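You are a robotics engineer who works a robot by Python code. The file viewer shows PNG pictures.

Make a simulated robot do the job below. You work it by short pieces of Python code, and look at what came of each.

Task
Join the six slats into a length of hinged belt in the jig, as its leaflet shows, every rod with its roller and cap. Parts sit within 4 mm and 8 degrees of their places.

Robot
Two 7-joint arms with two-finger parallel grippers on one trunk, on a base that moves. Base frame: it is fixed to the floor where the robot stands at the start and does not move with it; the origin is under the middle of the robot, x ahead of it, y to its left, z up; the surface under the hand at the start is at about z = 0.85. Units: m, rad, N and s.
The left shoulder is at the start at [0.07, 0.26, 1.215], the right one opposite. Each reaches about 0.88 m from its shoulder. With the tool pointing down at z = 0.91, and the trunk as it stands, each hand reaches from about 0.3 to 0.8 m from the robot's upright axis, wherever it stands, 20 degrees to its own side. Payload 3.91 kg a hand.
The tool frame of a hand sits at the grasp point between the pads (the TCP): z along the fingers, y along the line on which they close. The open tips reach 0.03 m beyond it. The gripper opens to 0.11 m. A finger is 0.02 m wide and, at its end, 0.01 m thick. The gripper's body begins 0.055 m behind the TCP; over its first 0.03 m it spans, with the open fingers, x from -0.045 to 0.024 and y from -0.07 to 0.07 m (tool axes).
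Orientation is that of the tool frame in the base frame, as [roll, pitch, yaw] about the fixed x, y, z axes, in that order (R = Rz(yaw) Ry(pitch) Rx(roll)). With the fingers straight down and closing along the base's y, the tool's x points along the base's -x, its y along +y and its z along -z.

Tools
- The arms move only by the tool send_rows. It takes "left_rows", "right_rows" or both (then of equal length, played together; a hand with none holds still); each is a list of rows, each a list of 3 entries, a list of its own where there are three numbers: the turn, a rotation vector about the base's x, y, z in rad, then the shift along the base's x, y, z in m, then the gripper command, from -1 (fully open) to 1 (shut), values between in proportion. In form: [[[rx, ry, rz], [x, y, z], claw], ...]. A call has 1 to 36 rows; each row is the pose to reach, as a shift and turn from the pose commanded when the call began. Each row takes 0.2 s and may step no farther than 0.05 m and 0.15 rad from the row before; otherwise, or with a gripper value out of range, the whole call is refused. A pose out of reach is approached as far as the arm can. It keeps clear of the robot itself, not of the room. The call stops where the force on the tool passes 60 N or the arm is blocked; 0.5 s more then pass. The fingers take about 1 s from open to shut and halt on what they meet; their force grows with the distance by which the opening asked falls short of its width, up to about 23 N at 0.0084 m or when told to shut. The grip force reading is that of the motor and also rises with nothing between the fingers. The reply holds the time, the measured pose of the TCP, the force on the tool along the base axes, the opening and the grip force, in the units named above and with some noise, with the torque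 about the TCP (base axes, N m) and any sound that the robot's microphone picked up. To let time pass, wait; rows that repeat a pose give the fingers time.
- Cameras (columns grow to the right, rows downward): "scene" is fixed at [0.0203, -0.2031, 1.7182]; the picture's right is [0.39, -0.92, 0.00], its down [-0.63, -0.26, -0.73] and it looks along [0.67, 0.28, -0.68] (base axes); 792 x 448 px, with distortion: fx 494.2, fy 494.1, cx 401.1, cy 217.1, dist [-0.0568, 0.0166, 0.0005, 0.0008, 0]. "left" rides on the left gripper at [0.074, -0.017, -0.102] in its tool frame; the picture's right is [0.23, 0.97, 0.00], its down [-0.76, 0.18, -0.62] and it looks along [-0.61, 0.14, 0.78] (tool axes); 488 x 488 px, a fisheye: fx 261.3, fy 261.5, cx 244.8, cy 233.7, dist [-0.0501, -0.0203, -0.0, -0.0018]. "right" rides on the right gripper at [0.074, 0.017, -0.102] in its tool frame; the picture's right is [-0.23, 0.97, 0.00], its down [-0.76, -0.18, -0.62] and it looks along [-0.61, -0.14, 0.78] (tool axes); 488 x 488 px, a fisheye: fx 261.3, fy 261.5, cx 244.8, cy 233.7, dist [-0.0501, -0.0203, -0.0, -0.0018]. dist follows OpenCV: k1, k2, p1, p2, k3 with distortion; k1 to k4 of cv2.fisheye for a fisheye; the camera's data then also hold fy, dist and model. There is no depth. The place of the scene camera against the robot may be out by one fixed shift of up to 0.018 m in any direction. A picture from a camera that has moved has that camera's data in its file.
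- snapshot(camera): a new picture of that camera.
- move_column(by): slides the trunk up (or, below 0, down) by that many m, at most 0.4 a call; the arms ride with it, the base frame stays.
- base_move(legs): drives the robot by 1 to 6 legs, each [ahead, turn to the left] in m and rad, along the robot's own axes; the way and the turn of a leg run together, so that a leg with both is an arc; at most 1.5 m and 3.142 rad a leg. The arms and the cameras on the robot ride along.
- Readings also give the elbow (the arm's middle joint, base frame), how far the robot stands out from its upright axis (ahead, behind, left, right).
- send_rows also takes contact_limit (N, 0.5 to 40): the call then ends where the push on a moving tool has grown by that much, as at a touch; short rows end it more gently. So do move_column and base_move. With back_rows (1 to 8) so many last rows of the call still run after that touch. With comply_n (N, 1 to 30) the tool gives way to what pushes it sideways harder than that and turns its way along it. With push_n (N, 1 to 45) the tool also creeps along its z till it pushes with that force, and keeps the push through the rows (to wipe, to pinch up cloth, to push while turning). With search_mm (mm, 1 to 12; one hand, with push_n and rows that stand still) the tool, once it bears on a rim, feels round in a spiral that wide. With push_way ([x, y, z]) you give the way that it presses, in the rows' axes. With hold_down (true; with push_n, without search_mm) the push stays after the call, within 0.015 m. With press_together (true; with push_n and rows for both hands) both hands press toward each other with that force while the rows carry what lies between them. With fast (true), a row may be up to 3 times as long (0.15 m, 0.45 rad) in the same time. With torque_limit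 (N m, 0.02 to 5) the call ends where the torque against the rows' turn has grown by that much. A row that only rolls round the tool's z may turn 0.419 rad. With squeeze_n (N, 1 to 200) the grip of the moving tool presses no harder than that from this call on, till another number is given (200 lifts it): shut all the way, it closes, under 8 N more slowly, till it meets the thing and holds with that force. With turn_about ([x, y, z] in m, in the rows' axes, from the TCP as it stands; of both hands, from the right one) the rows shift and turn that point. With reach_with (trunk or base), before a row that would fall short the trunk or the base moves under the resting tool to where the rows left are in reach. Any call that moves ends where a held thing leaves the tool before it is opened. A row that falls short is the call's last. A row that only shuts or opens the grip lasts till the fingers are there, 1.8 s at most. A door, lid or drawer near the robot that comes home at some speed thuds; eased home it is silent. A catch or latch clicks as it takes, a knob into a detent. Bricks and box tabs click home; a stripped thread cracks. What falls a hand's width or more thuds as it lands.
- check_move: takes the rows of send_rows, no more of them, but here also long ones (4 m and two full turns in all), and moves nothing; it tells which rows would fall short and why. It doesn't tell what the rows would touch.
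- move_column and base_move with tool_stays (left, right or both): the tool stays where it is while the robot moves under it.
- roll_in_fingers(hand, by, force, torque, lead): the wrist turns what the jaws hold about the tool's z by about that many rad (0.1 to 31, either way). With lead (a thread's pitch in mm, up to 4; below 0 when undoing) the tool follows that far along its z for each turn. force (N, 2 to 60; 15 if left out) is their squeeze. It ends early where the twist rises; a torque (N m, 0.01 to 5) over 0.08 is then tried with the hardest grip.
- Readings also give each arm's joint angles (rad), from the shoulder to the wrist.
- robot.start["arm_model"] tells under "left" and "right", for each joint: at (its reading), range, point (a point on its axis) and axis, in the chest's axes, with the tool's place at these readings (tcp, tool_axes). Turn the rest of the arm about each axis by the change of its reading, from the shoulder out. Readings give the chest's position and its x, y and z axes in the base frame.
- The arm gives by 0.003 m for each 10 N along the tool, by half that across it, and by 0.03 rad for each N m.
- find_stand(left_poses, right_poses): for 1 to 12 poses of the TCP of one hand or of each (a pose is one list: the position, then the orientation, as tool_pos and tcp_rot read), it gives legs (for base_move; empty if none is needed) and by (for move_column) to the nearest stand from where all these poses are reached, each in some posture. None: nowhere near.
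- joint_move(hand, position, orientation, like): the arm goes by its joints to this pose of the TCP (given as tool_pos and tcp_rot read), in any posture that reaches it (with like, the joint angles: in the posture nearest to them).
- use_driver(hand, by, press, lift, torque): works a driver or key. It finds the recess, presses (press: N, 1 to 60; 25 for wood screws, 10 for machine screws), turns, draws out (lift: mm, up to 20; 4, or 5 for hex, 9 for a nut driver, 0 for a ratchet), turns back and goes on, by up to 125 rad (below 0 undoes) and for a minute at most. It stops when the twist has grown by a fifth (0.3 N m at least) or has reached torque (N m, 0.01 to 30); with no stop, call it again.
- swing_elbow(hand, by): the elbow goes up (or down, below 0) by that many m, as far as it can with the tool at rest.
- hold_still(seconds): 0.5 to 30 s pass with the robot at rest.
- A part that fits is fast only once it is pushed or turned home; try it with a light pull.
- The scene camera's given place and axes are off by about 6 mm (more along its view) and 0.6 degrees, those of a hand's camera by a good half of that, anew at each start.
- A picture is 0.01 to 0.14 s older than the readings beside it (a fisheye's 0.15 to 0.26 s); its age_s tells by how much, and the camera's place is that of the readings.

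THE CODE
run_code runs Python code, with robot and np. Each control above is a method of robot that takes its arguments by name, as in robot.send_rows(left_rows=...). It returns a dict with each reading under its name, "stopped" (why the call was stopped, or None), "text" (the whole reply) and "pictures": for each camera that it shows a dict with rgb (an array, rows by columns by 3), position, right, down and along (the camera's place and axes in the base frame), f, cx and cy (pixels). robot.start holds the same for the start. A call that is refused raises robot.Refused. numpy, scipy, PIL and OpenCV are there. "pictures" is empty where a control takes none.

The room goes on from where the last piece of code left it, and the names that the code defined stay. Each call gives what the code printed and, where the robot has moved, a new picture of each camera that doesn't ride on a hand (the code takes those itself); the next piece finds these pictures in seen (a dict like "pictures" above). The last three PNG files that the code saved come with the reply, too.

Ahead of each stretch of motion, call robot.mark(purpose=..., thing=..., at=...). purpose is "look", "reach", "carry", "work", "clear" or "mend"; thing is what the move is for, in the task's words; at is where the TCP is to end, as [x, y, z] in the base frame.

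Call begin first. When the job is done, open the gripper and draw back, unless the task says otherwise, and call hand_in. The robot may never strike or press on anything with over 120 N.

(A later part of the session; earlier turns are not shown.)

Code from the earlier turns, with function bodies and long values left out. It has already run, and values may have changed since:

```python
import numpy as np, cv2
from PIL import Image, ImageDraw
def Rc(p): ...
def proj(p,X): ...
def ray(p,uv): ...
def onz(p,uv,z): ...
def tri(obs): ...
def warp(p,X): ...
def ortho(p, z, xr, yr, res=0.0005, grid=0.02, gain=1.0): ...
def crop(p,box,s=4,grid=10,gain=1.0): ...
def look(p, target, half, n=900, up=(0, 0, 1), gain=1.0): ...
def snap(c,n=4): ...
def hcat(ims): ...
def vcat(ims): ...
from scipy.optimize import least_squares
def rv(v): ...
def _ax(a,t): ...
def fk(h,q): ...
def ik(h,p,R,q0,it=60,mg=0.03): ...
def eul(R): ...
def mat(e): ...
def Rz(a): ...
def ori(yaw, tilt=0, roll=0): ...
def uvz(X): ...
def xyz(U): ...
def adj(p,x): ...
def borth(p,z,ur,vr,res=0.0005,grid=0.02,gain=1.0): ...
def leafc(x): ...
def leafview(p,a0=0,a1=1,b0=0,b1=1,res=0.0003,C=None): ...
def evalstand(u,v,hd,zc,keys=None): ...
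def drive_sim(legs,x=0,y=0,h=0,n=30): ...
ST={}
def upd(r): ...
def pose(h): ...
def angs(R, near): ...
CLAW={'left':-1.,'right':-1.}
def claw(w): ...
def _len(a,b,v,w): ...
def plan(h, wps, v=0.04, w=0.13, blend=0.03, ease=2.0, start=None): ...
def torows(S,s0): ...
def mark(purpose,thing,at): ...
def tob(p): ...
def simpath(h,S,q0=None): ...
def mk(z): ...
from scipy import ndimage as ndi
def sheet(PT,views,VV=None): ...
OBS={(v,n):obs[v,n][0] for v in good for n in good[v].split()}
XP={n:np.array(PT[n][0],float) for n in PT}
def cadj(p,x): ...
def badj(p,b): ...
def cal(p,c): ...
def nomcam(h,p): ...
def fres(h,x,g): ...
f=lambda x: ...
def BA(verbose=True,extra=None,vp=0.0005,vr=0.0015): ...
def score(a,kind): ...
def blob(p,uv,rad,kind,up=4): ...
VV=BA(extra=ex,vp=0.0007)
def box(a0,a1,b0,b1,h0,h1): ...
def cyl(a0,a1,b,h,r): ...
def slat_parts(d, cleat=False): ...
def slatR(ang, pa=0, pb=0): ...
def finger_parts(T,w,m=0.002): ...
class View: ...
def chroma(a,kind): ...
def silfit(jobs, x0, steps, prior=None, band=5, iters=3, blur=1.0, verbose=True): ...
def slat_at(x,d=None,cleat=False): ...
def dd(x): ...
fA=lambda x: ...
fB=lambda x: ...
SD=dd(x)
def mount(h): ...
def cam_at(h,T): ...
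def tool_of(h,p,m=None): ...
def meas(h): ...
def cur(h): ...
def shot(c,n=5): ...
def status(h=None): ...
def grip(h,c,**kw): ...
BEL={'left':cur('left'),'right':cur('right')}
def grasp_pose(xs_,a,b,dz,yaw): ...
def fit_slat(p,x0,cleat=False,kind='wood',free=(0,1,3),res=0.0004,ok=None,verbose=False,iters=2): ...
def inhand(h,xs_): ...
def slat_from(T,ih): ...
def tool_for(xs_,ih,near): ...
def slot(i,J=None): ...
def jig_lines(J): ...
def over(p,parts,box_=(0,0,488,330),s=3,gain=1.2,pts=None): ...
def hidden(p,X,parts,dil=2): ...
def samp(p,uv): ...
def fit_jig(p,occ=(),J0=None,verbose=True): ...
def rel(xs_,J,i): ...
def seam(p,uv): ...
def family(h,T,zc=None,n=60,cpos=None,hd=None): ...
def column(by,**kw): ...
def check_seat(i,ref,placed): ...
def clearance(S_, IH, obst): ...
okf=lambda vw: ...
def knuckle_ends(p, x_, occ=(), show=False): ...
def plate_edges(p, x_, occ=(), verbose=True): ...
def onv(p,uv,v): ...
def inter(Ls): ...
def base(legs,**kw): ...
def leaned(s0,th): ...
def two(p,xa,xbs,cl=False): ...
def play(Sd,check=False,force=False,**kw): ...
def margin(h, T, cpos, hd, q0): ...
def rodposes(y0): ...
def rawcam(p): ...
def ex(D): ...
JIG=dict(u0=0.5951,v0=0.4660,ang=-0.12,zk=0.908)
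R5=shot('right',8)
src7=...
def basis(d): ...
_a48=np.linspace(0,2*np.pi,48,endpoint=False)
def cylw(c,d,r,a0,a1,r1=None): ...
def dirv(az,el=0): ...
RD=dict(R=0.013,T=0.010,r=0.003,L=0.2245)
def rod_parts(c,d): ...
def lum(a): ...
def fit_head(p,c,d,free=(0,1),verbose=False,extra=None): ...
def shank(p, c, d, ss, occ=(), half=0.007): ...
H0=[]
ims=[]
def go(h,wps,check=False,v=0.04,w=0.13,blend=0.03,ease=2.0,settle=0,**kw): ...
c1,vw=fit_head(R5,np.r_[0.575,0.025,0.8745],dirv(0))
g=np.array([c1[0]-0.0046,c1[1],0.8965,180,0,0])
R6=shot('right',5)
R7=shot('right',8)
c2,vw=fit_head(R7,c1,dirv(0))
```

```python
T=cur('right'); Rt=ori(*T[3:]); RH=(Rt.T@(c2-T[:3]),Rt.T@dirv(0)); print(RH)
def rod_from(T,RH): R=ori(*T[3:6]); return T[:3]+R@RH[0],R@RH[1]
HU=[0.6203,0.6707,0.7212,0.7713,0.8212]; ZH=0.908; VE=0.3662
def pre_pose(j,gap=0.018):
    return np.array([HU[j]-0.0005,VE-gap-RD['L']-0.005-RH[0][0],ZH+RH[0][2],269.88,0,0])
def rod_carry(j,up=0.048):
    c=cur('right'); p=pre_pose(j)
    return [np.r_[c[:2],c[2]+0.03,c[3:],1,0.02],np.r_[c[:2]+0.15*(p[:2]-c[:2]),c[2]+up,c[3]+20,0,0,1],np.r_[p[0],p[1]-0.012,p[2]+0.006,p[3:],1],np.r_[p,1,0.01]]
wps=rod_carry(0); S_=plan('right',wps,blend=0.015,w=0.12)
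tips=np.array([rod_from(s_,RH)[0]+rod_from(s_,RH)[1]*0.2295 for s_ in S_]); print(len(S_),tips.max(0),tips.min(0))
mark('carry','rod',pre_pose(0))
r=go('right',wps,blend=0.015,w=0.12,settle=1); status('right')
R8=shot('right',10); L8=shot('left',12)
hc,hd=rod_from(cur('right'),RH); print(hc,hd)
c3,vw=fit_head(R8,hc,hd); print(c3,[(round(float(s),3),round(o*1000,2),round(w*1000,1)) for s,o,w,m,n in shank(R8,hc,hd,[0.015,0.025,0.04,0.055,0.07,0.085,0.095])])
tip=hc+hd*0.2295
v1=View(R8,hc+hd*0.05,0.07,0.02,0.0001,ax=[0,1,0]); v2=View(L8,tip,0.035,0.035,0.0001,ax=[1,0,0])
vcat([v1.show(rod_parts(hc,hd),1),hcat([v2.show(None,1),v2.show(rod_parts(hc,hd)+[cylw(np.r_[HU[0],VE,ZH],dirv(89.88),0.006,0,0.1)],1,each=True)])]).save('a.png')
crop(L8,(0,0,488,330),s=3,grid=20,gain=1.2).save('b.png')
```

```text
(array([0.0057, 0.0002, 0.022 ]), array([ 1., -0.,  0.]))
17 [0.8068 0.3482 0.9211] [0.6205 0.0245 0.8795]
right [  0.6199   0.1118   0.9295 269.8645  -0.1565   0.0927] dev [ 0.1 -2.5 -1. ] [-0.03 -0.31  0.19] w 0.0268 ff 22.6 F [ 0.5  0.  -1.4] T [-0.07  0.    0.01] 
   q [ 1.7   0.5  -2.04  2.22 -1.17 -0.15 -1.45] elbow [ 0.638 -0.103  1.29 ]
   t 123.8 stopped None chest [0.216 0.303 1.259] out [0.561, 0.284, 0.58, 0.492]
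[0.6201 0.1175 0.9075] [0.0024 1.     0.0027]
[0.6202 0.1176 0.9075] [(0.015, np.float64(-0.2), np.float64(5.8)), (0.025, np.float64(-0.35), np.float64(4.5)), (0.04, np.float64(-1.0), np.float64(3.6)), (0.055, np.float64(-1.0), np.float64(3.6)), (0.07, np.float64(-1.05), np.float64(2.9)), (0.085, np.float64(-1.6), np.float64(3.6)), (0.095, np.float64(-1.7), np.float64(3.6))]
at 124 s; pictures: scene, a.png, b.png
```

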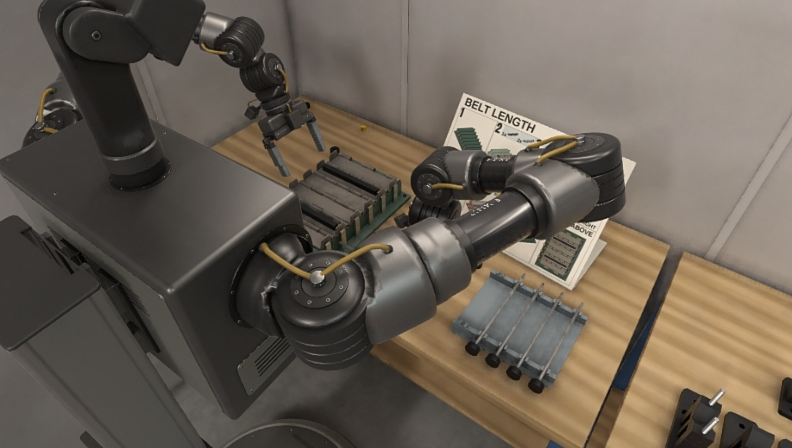

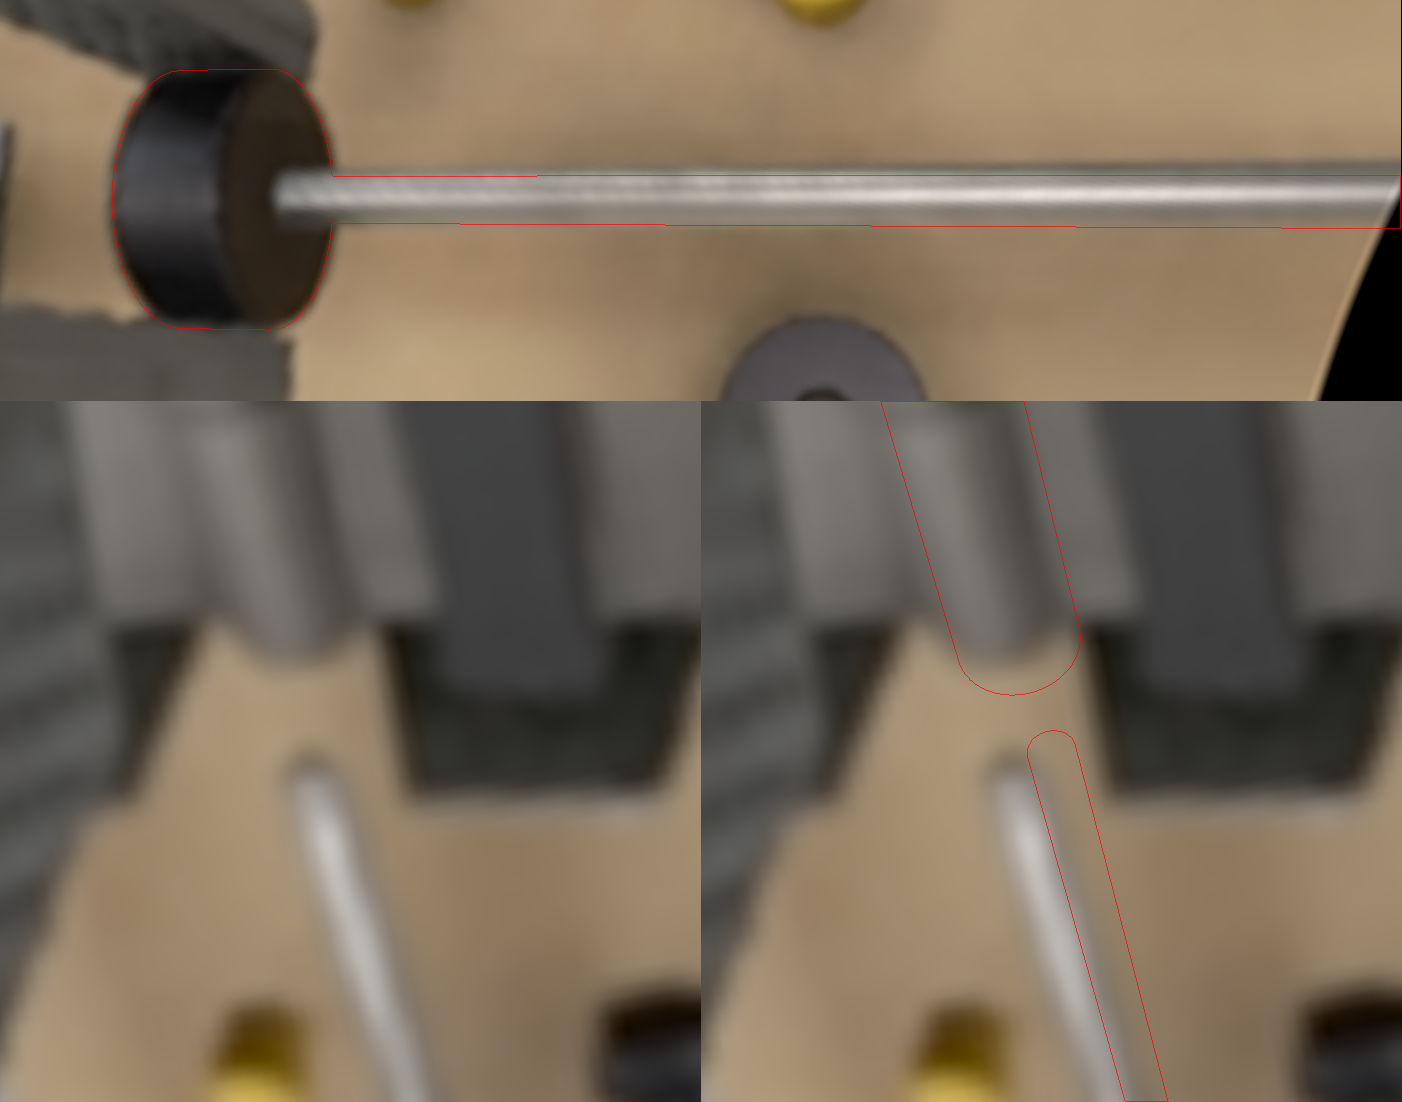

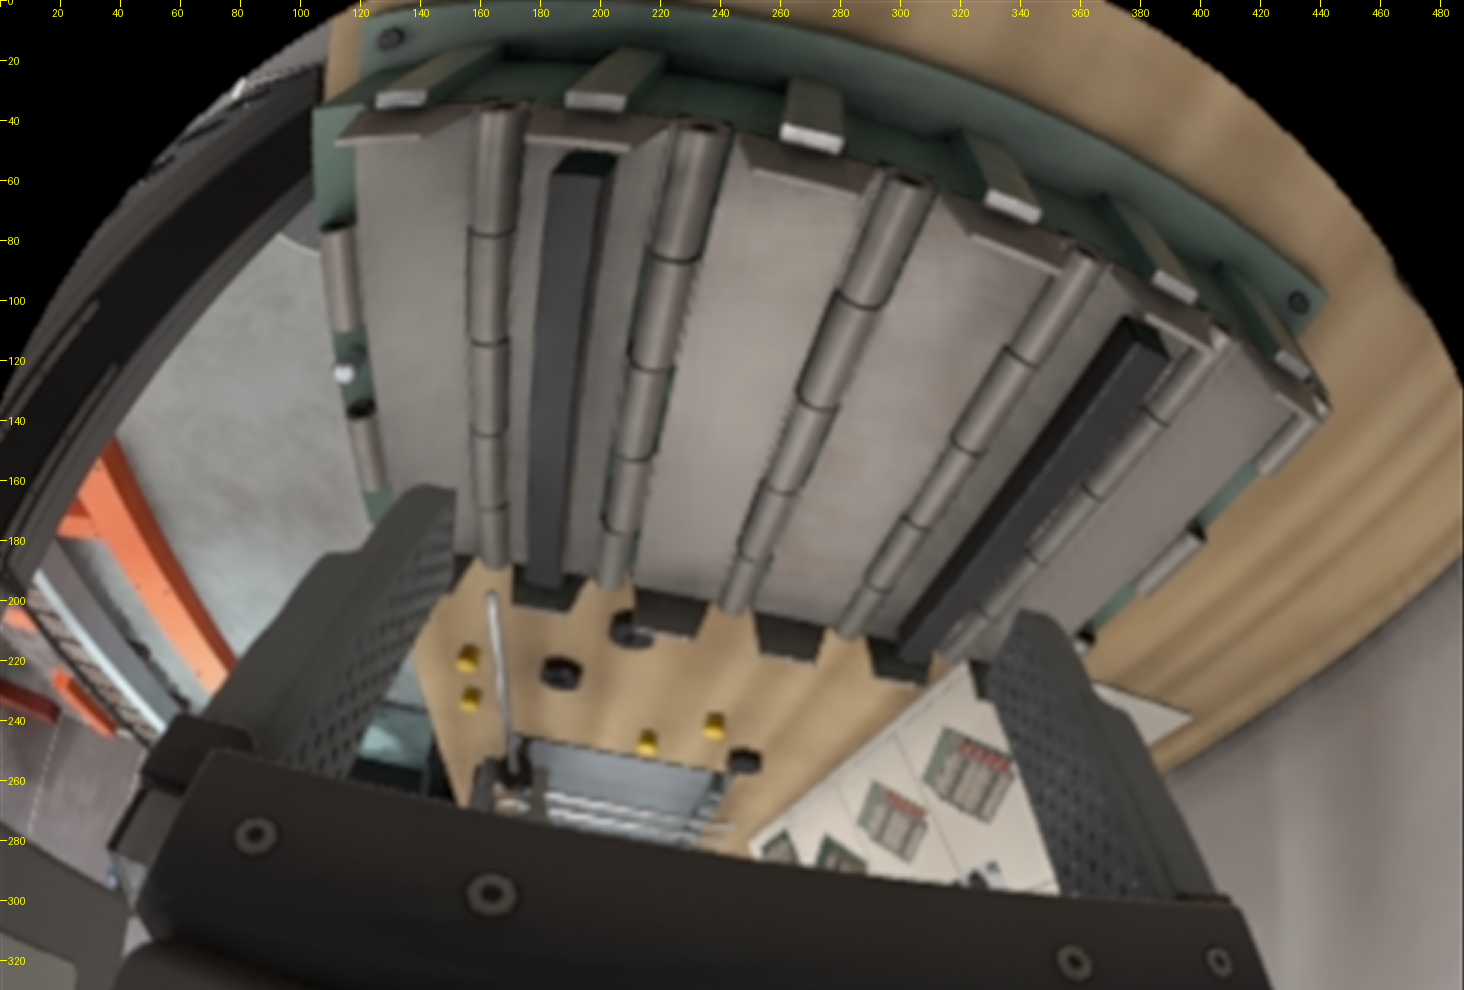

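```python
src8=r'''
def fit_disc(p,c,r,h,kind,d=(0,0,1),free=(0,1),ok=None,iters=2,res=None,band=3):
    c=np.array(c,float); free=list(free); D=np.linalg.norm(c-p['position']); res=res or D/p['f']/4; m=np.hypot(r,h/2)+9*D/p['f']
    vw=View(p,c,m,m,res,ax=np.cross(c-p['position'],[0.01,0.02,1]))
    def full(y): z=c.copy(); z[free]=y; return z
    sc=lum(vw.img) if kind=='k' else score(vw.img,'y')
    y=silfit([(vw,lambda y:[cylw(full(y),d,r,-h/2,h/2)],sc,ok(vw) if ok else None)],c[free],[res]*len(free),iters=iters,band=band,verbose=False)
    return full(y),vw
def post_uv(p,X):
    gu,gv=np.meshgrid(np.arange(-0.012,0.01201,0.0003),np.arange(-0.005,0.00501,0.0002)); o=np.zeros(3)
    for it in range(3):
        Y=X+o+np.stack([gu,gv,0*gu],-1).reshape(-1,3); b=samp(p,proj(p,Y)).reshape(gu.shape+(3,))[...,2]
        fg=np.percentile(b[(abs(gu)<0.006)&(abs(gv)<0.003)],85); bg=np.percentile(b[(abs(gv)>0.004)|(abs(gu)>0.011)],70)
        if fg-bg<25: return None
        w=np.clip(b-(fg+bg)/2,0,(fg-bg)/4); o=o+[(w*gu).sum()/w.sum(),(w*gv).sum()/w.sum(),0]
    return proj(p,X+o)
def resect(p,names,occ=(),sp=0.0015,sr=0.003,verbose=True):
    q=p
    for it in range(2):
        X=[];U=[];nm=[]
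        for n in names:
            P_=XP[n]; rr={'cap':0.009,'rol':0.015}.get(n[:3],0.005)
            if hidden(q,P_+np.array([[rr,0,0],[-rr,0,0],[0,rr,0],[0,-rr,0]]),occ,1).any(): continue
            try:
                if n[:3] in('cap','rol'):
                    c_,_=fit_disc(q,P_,*((0.0068,0.015,'y') if n[0]=='c' else (0.0137,0.010,'k'))); uv=proj(q,c_)
                elif n[:3]=='pos': uv=post_uv(q,P_)
                else: uv=blob(q,proj(q,P_),0.004*q['f']/np.linalg.norm(P_-q['position']),'g' if n[0]=='s' else 'w')[0]
            except Exception as e: uv=None
            if uv is not None: X.append(P_);U.append(uv);nm.append(n)
        X=np.array(X);U=np.array(U); sg=(0.3+0.0004*p['f']/np.linalg.norm(X-p['position'],axis=1))[:,None]
        f=lambda x:np.r_[((proj(cadj(p,x),X)-U)/sg).ravel(),x[:3]/sp,x[3:]/sr]
        s=least_squares(f,np.zeros(6),loss='soft_l1',x_scale=1e-3); q=cadj(p,s.x)
        if 'tool' in p: q['tool']=tool_of(p['cam'],q)
    if verbose: print('resect',np.round((q['position']-p['position'])*1000,1),np.round(s.x[3:]*1000,1),{n:round(float(e),1) for n,e in zip(nm,np.linalg.norm(proj(q,X)-U,axis=1))})
    return q
def rod_full(c,d): L=RD['T']/2+RD['L']; return [cylw(c,d,RD['R'],-RD['T']/2,RD['T']/2),cylw(c,d,RD['r'],0,L-0.004),cylw(c,d,RD['r'],L-0.004,L,0.0012)]
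def edge_mid(p,c,d,ss,occ=(),half=0.008,ln=0.004):
    # middle of a grey bar on wood by its colour, across the line of sight
    d=basis(d)[0]; out=[]; g=np.arange(-half,half+1e-9,0.0001)
    for s in ss:
        X=c+d*s; n=np.cross(X-p['position'],d); n/=np.linalg.norm(n)
        pts=X+np.linspace(-ln,ln,9)[:,None,None]*d+g[None,:,None]*n
        if hidden(p,pts[::4,::40],occ,1).any(): continue
        pr=samp(p,proj(p,pts.reshape(-1,3))).reshape(pts.shape).mean(0); ch=chroma(pr,'wood'); a,b=ch[:12].mean(),ch[-12:].mean()
        if min(a,b)<0.25 or abs(a-b)>0.12 or pr[:,0].min()<60: continue
        w=a+(b-a)*np.linspace(0,1,len(g))-ch; m=w.max(); k=np.where(w>0.45*m)[0]
        if m>0.12: out.append((s,(g[k[0]]+g[k[-1]])/2,g[k[-1]]-g[k[0]],X+n*(g[k[0]]+g[k[-1]])/2,n))
    return out
'''
open('s.py','w').write(src8); exec(src8); RD.update(r=0.003)
LN=['postL%d'%i for i in range(6)]+['scr2','scr4','pin','rol2','cap1','cap2','cap3','cap4']
L8c=resect(L8,LN); R8c=resect(R8,['cap1','cap2','cap3','cap4','rol1','rol2'],rod_parts(hc,hd))
print(L8c['tool'],R8c['tool'])
hc,hd=rod_from(R8c['tool'],RH)
for p,ss in [(R8c,np.arange(0.02,0.11,0.01)),(L8c,np.arange(0.05,0.225,0.012))]:
    print([(round(float(s),3),round(float(o*1000),2),round(float(w*1000),1)) for s,o,w,X,n in edge_mid(p,hc,hd,ss)])
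tip=hc+hd*0.2295; v2=View(L8c,tip,0.035,0.035,0.0001,ax=[1,0,0])
hcat([v2.show(None,1),v2.show(rod_full(hc,hd)+[cylw(np.r_[HU[0],VE,ZH],dirv(89.88),0.006,0,0.1)],1,each=True)]).save('a.png')
```

```text
resect [ 1.6 -2.  -0.4] [-0.2  0.1  1.4] {'postL0': 0.5, 'postL1': 0.3, 'postL2': 0.4, 'postL3': 0.4, 'postL4': 0.5, 'postL5': 1.8, 'scr4': 2.5, 'pin': 0.3, 'rol2': 0.2, 'cap1': 0.2, 'cap2': 0.2, 'cap3': 0.1, 'cap4': 0.3}
resect [-0.3 -1.4  0.9] [-0.6  0.6  0.1] {'cap1': 0.3, 'cap2': 0.2, 'cap3': 0.1, 'cap4': 0.5, 'rol2': 0.5}
[  0.7007   0.5254   1.0296 -89.6765  24.8167  -0.1473] [  0.6197   0.1103   0.9304 269.8844  -0.1153   0.1139]
[(0.02, -0.3, 5.4), (0.03, -0.35, 5.7), (0.04, -0.4, 5.8), (0.05, -0.45, 5.9), (0.06, -0.4, 5.8), (0.07, -0.5, 5.6), (0.08, -0.65, 5.3), (0.09, -0.7, 5.2), (0.1, -0.75, 5.3)]
[(0.074, 0.4, 7.6), (0.086, -0.3, 7.8), (0.098, -0.6, 7.6), (0.11, -0.9, 7.0), (0.122, -1.15, 7.1), (0.134, -1.45, 7.1), (0.146, -1.4, 6.8), (0.158, -1.35, 6.3), (0.17, -1.6, 6.4), (0.182, -1.85, 6.7), (0.194, -1.9, 6.6), (0.206, -2.05, 6.5), (0.218, -2.25, 5.7)]
at 124 s; pictures: a.png
```

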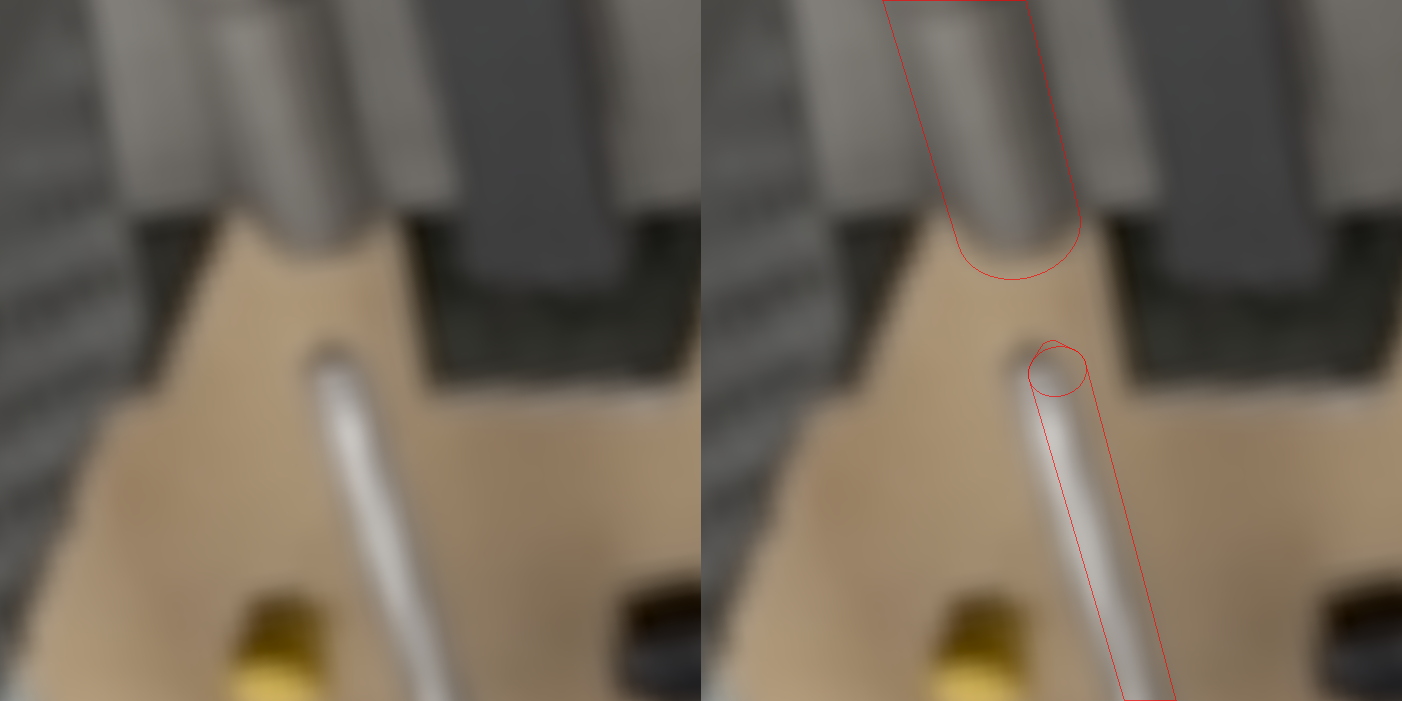

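```python
import os
import inspect,types
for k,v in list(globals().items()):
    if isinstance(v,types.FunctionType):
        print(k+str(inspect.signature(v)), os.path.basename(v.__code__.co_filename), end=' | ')
print()
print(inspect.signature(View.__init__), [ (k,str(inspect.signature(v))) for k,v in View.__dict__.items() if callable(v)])
print(BEL,CLAW); print(XP); print(LN); print(RD,RH,HU,JIG)
print({k:v for k,v in ST.items() if k not in('text','pictures')})
```

```text
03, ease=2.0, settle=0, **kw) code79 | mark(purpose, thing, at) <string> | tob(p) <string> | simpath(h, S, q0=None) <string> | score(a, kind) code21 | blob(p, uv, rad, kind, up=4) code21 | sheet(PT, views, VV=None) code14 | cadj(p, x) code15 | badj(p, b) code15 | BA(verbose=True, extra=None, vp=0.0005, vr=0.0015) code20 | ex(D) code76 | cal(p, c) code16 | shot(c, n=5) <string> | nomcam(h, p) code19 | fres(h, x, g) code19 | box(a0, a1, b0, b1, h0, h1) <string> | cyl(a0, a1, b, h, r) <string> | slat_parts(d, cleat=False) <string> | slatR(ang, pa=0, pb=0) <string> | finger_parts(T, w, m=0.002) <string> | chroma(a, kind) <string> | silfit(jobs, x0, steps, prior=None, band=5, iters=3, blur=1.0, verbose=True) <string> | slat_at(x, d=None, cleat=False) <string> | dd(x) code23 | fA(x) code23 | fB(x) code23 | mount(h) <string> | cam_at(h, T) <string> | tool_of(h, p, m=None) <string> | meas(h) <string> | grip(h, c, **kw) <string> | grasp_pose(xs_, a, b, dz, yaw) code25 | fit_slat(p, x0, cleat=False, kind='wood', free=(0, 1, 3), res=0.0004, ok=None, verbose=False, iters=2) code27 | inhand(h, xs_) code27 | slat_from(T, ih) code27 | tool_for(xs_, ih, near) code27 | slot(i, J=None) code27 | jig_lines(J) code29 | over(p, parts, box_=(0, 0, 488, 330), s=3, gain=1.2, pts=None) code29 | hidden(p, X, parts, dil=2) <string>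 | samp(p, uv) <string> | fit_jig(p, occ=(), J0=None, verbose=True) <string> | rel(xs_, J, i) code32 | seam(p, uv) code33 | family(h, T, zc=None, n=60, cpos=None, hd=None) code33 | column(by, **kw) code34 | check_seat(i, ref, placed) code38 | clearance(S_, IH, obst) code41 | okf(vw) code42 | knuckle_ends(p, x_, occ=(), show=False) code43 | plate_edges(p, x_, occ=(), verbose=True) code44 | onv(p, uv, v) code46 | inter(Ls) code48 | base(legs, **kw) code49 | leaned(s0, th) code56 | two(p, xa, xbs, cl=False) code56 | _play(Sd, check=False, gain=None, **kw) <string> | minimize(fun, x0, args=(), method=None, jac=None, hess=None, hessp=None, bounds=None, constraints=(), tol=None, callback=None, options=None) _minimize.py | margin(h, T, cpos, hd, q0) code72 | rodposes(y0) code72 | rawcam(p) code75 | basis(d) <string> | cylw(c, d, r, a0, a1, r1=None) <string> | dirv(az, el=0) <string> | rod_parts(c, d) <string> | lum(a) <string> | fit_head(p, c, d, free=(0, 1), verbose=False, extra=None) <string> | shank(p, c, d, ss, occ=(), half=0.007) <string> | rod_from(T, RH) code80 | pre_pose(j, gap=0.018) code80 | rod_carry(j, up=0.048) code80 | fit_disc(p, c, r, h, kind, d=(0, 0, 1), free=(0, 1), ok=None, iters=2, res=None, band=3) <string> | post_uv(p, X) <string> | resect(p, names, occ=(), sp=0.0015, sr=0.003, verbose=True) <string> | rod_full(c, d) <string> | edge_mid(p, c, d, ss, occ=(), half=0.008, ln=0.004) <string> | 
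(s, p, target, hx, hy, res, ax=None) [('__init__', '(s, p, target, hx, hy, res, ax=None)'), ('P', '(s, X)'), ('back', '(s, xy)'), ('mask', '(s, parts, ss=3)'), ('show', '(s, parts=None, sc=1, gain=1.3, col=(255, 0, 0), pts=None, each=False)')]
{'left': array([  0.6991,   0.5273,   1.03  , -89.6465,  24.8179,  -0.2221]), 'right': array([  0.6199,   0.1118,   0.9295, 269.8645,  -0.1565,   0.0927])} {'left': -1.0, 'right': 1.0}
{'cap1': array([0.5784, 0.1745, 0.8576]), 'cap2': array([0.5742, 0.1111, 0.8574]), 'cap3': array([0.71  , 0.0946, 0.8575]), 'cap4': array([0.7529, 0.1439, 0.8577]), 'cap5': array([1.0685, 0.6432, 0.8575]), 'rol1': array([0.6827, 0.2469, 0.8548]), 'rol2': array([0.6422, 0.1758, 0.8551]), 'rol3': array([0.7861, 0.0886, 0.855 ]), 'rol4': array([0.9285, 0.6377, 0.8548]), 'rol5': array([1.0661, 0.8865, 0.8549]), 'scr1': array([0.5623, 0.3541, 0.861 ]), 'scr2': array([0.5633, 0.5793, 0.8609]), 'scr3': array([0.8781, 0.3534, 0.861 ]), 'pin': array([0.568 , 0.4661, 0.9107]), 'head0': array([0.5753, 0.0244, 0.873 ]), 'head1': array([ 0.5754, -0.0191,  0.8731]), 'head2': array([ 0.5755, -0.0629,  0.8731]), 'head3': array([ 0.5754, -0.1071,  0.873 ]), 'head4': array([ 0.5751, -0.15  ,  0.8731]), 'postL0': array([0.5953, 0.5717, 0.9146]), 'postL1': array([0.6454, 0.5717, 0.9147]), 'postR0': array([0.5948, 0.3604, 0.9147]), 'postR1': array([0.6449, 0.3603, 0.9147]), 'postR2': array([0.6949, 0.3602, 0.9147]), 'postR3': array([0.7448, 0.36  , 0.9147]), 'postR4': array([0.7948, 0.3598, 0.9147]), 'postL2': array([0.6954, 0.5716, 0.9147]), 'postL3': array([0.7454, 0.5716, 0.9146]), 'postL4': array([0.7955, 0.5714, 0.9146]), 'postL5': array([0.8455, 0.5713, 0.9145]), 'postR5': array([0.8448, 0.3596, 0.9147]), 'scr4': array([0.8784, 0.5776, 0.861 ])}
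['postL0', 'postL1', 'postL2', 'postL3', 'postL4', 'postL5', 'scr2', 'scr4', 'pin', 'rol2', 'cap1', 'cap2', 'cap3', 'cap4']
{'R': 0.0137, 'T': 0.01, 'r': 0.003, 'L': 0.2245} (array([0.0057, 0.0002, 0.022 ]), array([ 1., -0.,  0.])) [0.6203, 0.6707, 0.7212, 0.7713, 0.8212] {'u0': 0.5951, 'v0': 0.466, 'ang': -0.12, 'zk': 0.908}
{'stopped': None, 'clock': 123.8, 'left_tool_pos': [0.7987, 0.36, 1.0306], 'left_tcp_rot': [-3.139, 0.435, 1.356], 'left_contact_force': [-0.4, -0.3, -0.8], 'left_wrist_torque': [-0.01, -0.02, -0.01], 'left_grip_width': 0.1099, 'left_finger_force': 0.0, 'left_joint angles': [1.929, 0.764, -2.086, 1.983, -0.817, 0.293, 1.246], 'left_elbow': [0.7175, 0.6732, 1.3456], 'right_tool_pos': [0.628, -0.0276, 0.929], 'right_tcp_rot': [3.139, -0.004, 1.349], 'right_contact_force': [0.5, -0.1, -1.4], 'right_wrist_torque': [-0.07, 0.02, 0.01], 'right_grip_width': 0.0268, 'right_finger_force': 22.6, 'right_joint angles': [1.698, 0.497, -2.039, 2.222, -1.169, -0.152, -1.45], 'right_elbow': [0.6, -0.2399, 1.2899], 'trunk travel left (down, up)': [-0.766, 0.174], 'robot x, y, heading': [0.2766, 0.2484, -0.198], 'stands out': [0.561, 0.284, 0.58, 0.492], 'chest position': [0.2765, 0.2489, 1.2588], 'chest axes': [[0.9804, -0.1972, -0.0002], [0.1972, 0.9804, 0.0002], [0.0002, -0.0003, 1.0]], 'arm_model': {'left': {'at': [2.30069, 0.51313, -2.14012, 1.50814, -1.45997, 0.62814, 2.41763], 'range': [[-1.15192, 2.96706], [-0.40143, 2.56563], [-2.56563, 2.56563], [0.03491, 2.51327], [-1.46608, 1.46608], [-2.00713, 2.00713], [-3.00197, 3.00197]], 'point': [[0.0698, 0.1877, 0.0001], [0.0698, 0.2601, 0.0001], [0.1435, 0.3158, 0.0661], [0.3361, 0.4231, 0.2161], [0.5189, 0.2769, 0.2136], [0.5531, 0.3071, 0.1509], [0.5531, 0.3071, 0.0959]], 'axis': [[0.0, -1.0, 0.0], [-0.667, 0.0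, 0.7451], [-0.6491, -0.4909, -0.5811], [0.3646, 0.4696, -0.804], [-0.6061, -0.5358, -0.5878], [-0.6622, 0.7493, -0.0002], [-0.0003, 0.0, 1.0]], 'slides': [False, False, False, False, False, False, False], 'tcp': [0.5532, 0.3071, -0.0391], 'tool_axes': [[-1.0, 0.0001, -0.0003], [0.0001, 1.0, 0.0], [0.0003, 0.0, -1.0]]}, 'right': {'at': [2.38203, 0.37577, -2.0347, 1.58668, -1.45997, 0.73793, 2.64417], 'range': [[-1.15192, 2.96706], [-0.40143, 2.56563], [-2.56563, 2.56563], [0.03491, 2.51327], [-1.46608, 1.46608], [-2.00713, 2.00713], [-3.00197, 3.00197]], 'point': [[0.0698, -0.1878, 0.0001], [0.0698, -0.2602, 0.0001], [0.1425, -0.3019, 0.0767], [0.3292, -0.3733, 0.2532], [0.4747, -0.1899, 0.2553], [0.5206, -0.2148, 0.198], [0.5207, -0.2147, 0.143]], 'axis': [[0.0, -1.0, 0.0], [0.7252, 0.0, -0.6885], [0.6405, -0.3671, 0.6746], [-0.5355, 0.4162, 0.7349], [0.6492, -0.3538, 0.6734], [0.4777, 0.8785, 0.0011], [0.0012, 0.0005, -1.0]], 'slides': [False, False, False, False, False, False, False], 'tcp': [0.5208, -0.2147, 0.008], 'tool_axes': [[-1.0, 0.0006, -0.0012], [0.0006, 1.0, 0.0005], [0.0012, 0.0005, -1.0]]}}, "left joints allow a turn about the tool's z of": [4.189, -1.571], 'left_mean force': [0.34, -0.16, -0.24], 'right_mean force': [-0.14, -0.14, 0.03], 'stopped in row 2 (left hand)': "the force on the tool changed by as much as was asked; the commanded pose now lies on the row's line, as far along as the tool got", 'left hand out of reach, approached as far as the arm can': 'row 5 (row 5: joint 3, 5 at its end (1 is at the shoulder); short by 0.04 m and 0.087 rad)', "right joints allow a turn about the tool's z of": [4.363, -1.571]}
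at 124 s; pictures: none, as the robot has not moved
```

```python
BEL['left']=L8c['tool'].copy(); BEL['right']=R8c['tool'].copy()
L9=shot('left',8); R9=shot('right',8)
hc,hd=rod_from(BEL['right'],RH); print(hc,hd,hc+hd*0.2295)
im=hcat([Image.fromarray(np.uint8(L9['rgb'].clip(0,255))).resize((800,800),Image.BICUBIC),Image.fromarray(np.uint8(R9['rgb'].clip(0,255))).resize((800,800),Image.BICUBIC)]); im.save('a.png')
tip=hc+hd*0.2295
kn=[cylw(np.array([HU[0],VE,ZH]),(0,1,0),0.006,0,0.03)]
v1=View(L9,tip+[0,0.005,0],0.04,0.04,0.0002,ax=(1,0,0)); v2=View(R9,tip+[0,0.005,0],0.04,0.04,0.0002,ax=(1,0,0))
vcat([hcat([v1.show(sc=2),v2.show(sc=2)]),hcat([v1.show(rod_full(hc,hd)+kn,sc=2,each=True),v2.show(rod_full(hc,hd)+kn,sc=2,each=True)])]).save('b.png')
print(L9['position'],R9['position'])
```

```text
[0.6199 0.116  0.9084] [0.002 1.    0.002] [0.6204 0.3455 0.9089]
[0.6822 0.6334 1.0896] [0.6389 0.1849 1.0347]
at 124 s; pictures: a.png, b.png
```

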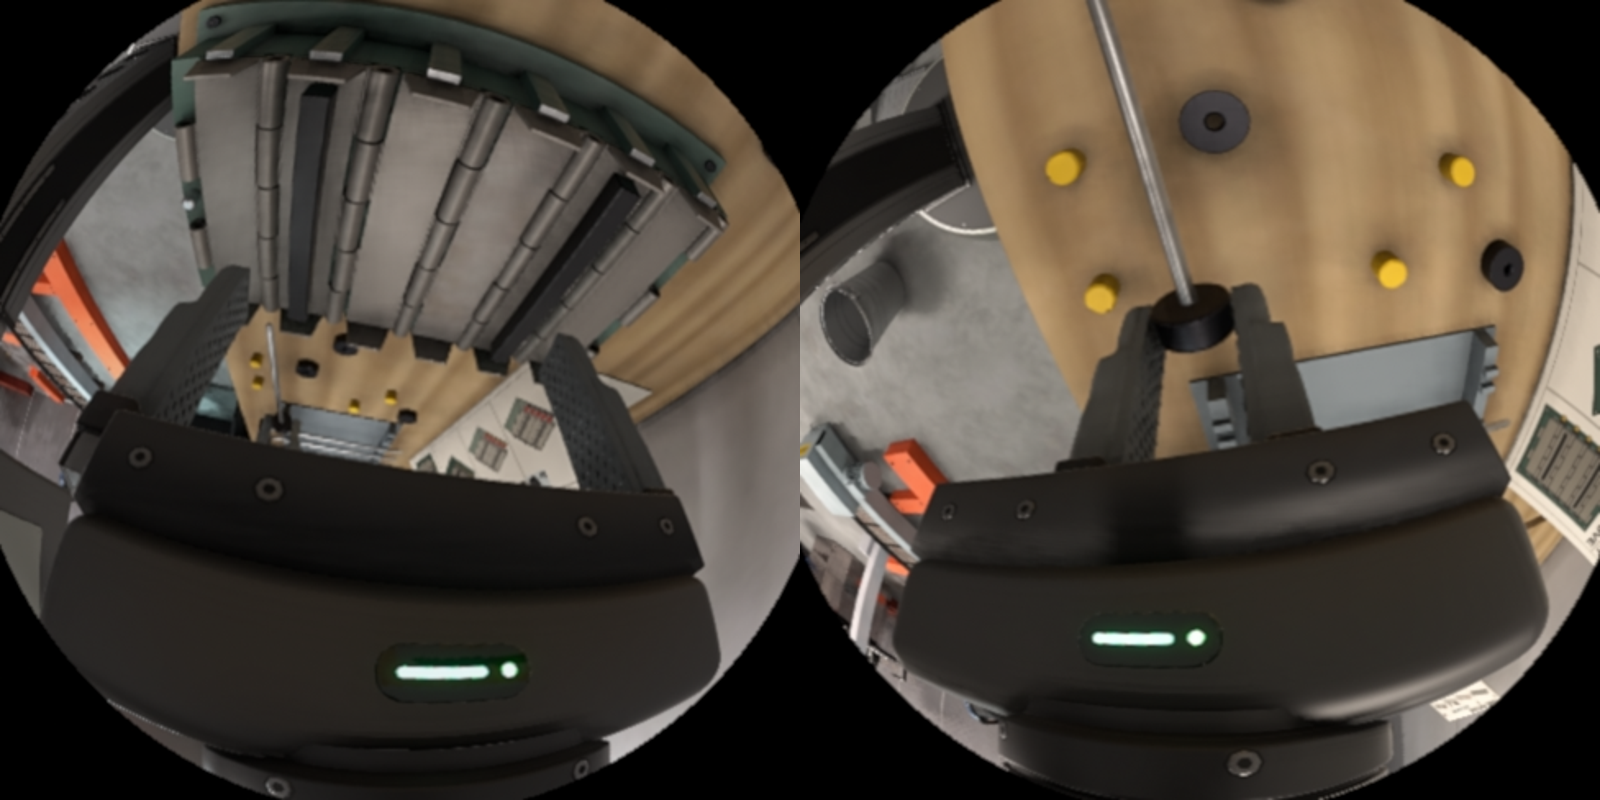

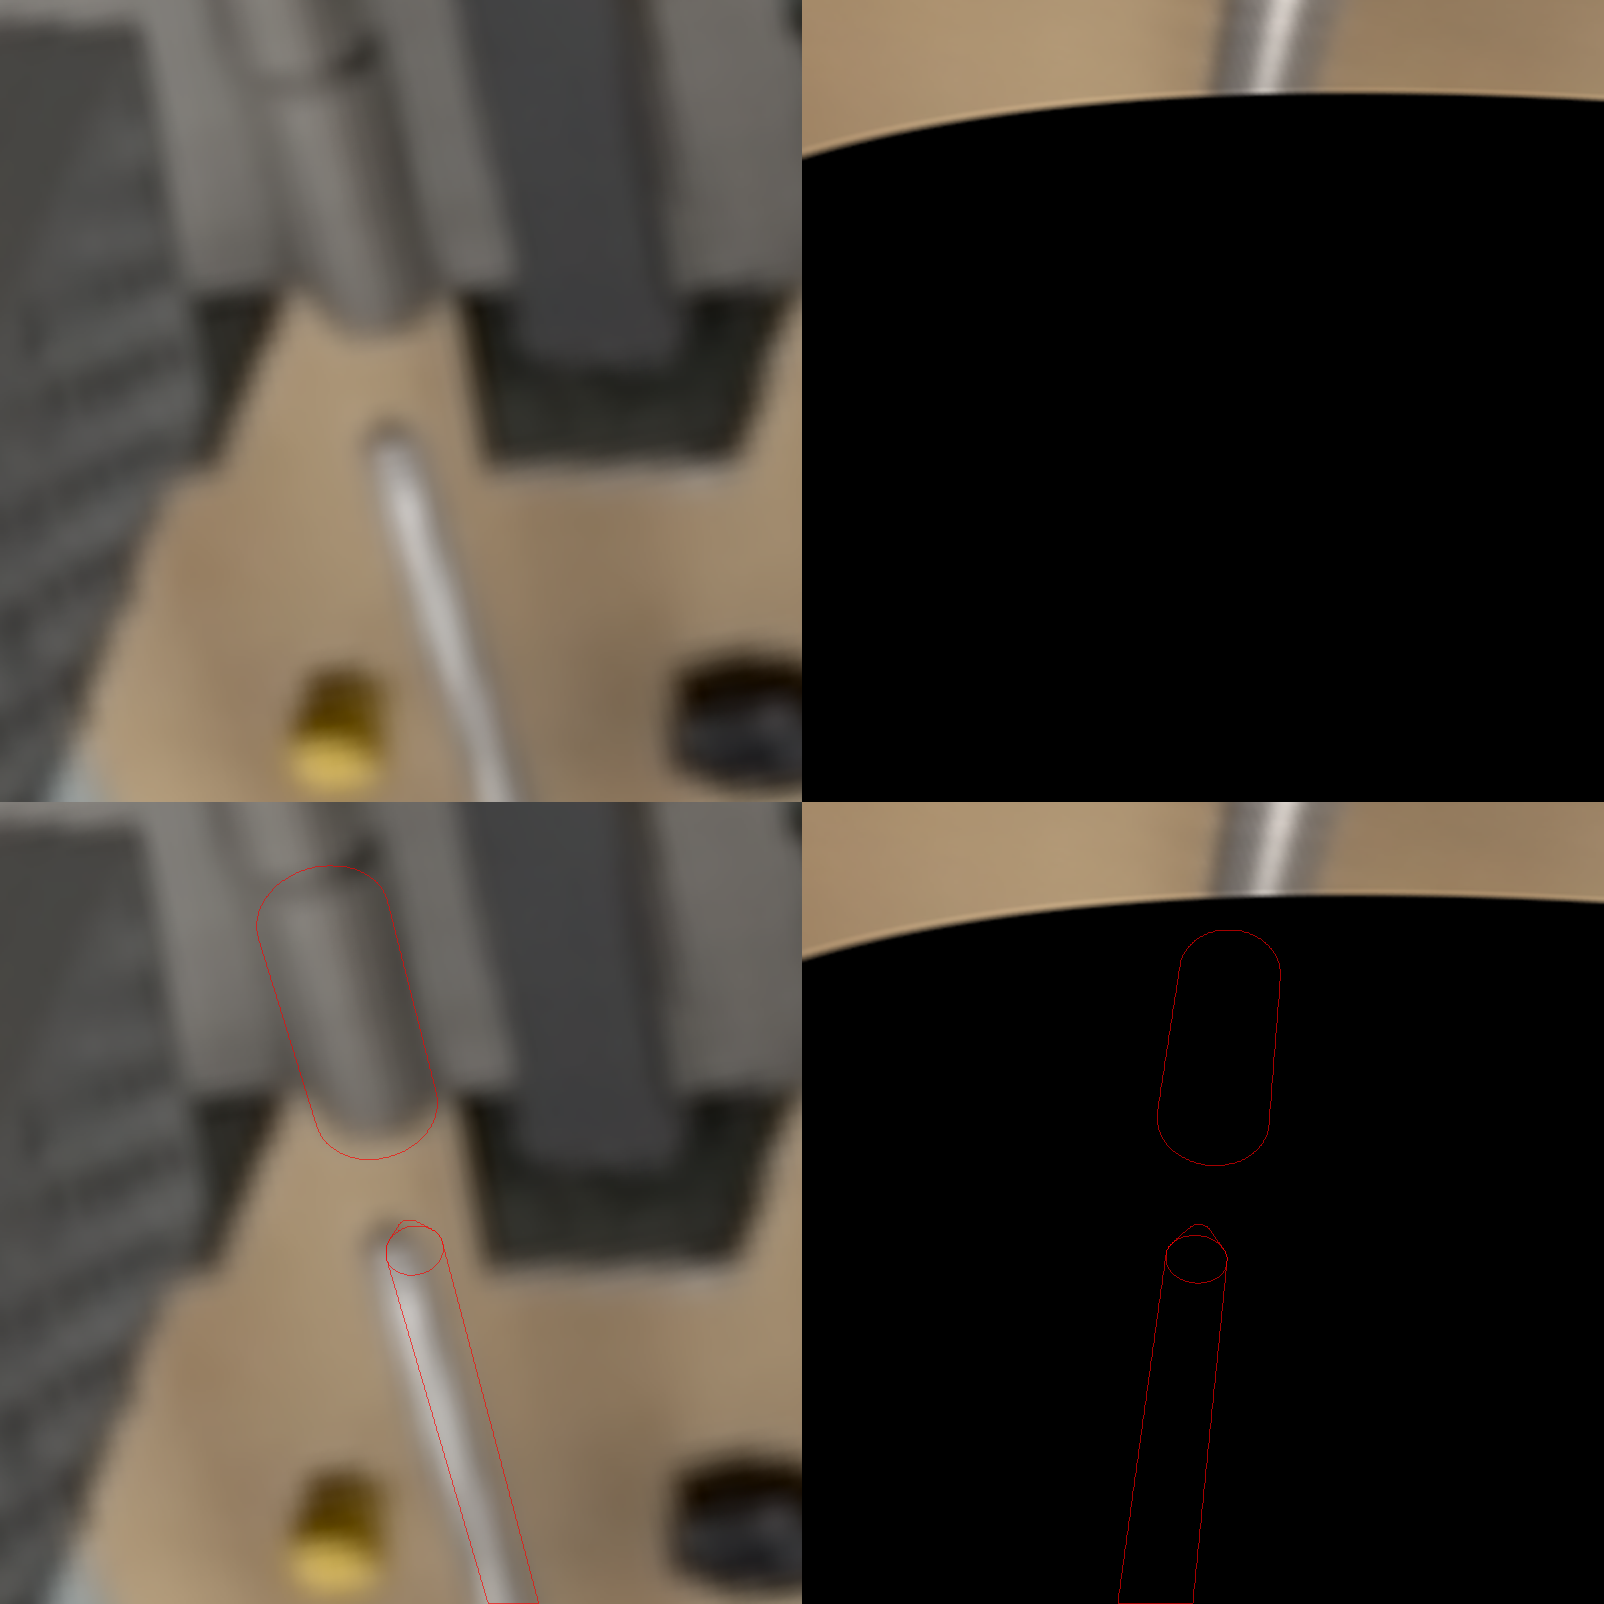

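```python
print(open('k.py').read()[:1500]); 
import re
src=open('f.py').read(); i=src.find('def slat_parts'); print(src[:2600])
print(slot(0),slot(1))
```

```text
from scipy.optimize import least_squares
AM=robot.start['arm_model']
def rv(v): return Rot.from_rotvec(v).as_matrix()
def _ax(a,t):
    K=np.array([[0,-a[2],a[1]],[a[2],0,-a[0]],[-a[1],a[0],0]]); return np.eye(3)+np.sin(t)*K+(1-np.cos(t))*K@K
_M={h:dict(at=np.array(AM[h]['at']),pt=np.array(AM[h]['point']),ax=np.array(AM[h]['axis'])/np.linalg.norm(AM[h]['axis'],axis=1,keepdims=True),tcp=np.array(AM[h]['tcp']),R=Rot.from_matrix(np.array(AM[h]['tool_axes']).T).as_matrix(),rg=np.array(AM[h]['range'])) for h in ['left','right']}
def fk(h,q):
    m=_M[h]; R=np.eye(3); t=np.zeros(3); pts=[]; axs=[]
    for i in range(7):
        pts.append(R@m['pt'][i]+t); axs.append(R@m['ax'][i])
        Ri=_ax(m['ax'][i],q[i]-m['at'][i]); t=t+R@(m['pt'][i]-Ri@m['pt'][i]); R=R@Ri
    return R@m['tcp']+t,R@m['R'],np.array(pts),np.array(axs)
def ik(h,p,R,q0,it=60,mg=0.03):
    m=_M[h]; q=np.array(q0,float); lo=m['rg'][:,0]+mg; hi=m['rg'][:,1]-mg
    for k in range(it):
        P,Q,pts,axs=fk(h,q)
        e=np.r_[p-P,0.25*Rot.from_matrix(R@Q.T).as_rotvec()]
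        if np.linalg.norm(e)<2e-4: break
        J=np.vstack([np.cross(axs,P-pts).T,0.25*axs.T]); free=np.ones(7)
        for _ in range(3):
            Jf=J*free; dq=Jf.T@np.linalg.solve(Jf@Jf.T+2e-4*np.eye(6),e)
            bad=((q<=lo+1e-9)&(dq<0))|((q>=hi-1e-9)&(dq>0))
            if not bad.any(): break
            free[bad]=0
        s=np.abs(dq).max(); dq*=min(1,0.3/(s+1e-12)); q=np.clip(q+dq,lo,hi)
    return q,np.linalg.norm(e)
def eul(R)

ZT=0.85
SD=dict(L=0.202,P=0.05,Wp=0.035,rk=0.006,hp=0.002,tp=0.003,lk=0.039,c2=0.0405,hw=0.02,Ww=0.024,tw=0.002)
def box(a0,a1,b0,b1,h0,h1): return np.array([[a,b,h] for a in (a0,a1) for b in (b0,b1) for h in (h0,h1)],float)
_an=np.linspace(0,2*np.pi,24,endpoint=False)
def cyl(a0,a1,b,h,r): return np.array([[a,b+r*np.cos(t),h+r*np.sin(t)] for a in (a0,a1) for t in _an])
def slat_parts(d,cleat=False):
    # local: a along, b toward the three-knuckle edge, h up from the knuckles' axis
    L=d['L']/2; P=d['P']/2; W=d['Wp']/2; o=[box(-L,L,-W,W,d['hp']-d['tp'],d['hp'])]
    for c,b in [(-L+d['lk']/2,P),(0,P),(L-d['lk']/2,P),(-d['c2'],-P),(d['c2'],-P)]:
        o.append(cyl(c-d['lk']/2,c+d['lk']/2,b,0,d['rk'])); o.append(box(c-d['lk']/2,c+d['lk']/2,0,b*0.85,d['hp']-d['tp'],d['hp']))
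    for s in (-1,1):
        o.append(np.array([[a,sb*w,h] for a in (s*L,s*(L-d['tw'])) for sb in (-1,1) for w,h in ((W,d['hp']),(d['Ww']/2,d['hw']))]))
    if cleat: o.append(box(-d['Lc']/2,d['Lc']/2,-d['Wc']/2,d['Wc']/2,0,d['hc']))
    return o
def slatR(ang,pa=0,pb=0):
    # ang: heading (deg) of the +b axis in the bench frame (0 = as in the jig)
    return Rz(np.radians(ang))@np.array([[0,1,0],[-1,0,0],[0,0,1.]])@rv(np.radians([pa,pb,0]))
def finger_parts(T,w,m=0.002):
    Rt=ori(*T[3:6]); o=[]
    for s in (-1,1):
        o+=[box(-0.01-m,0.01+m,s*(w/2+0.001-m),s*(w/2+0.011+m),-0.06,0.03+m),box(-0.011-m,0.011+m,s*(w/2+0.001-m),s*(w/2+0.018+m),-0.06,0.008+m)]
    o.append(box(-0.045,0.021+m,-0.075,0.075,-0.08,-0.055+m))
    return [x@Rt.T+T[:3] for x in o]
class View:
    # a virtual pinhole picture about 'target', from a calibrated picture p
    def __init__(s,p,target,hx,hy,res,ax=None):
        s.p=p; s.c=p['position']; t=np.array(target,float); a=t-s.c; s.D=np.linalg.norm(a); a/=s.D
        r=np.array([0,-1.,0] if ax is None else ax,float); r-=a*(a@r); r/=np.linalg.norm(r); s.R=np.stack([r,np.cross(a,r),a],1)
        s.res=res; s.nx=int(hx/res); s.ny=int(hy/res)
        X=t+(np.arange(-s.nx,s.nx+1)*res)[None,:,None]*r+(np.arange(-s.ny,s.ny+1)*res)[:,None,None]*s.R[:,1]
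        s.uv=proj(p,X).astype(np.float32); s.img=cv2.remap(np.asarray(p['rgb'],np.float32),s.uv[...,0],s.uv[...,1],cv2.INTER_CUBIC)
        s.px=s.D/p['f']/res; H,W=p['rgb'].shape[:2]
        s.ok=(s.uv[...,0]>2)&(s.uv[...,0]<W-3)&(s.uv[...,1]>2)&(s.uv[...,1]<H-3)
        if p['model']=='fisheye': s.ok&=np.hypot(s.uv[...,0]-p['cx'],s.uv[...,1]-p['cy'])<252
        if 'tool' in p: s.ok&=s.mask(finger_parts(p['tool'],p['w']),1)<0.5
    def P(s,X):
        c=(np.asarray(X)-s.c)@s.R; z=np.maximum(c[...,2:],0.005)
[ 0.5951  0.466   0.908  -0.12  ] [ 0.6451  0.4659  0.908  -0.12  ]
at 124 s; pictures: none, as the robot has not moved
```

```python
print(SD)
belt=[]
for i in range(6): belt+=slat_at(slot(i),cleat=i in(1,4))
def gview(p,t,hx,hy,res):
    v=View(p,t,hx,hy,res,ax=(-1,0,0)); return v
v1=gview(L9,[0.70,0.366,0.912],0.12,0.03,0.00015); 
v2=gview(L9,[0.70,0.566,0.912],0.12,0.035,0.00015)
vcat([v1.show(gain=1.6),v1.show(belt,each=True,gain=1.6),v2.show(gain=1.6),v2.show(belt,each=True,gain=1.6)]).save('a.png')
```

```text
{'L': 0.1993, 'P': 0.05, 'Wp': 0.035, 'rk': 0.0063, 'hp': 0.0016, 'tp': 0.003, 'lk': 0.0386, 'c2': 0.04, 'hw': 0.0208, 'Ww': 0.023, 'tw': 0.002, 'Lc': 0.176, 'Wc': 0.014, 'hc': 0.016}
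at 124 s; pictures: a.png
```

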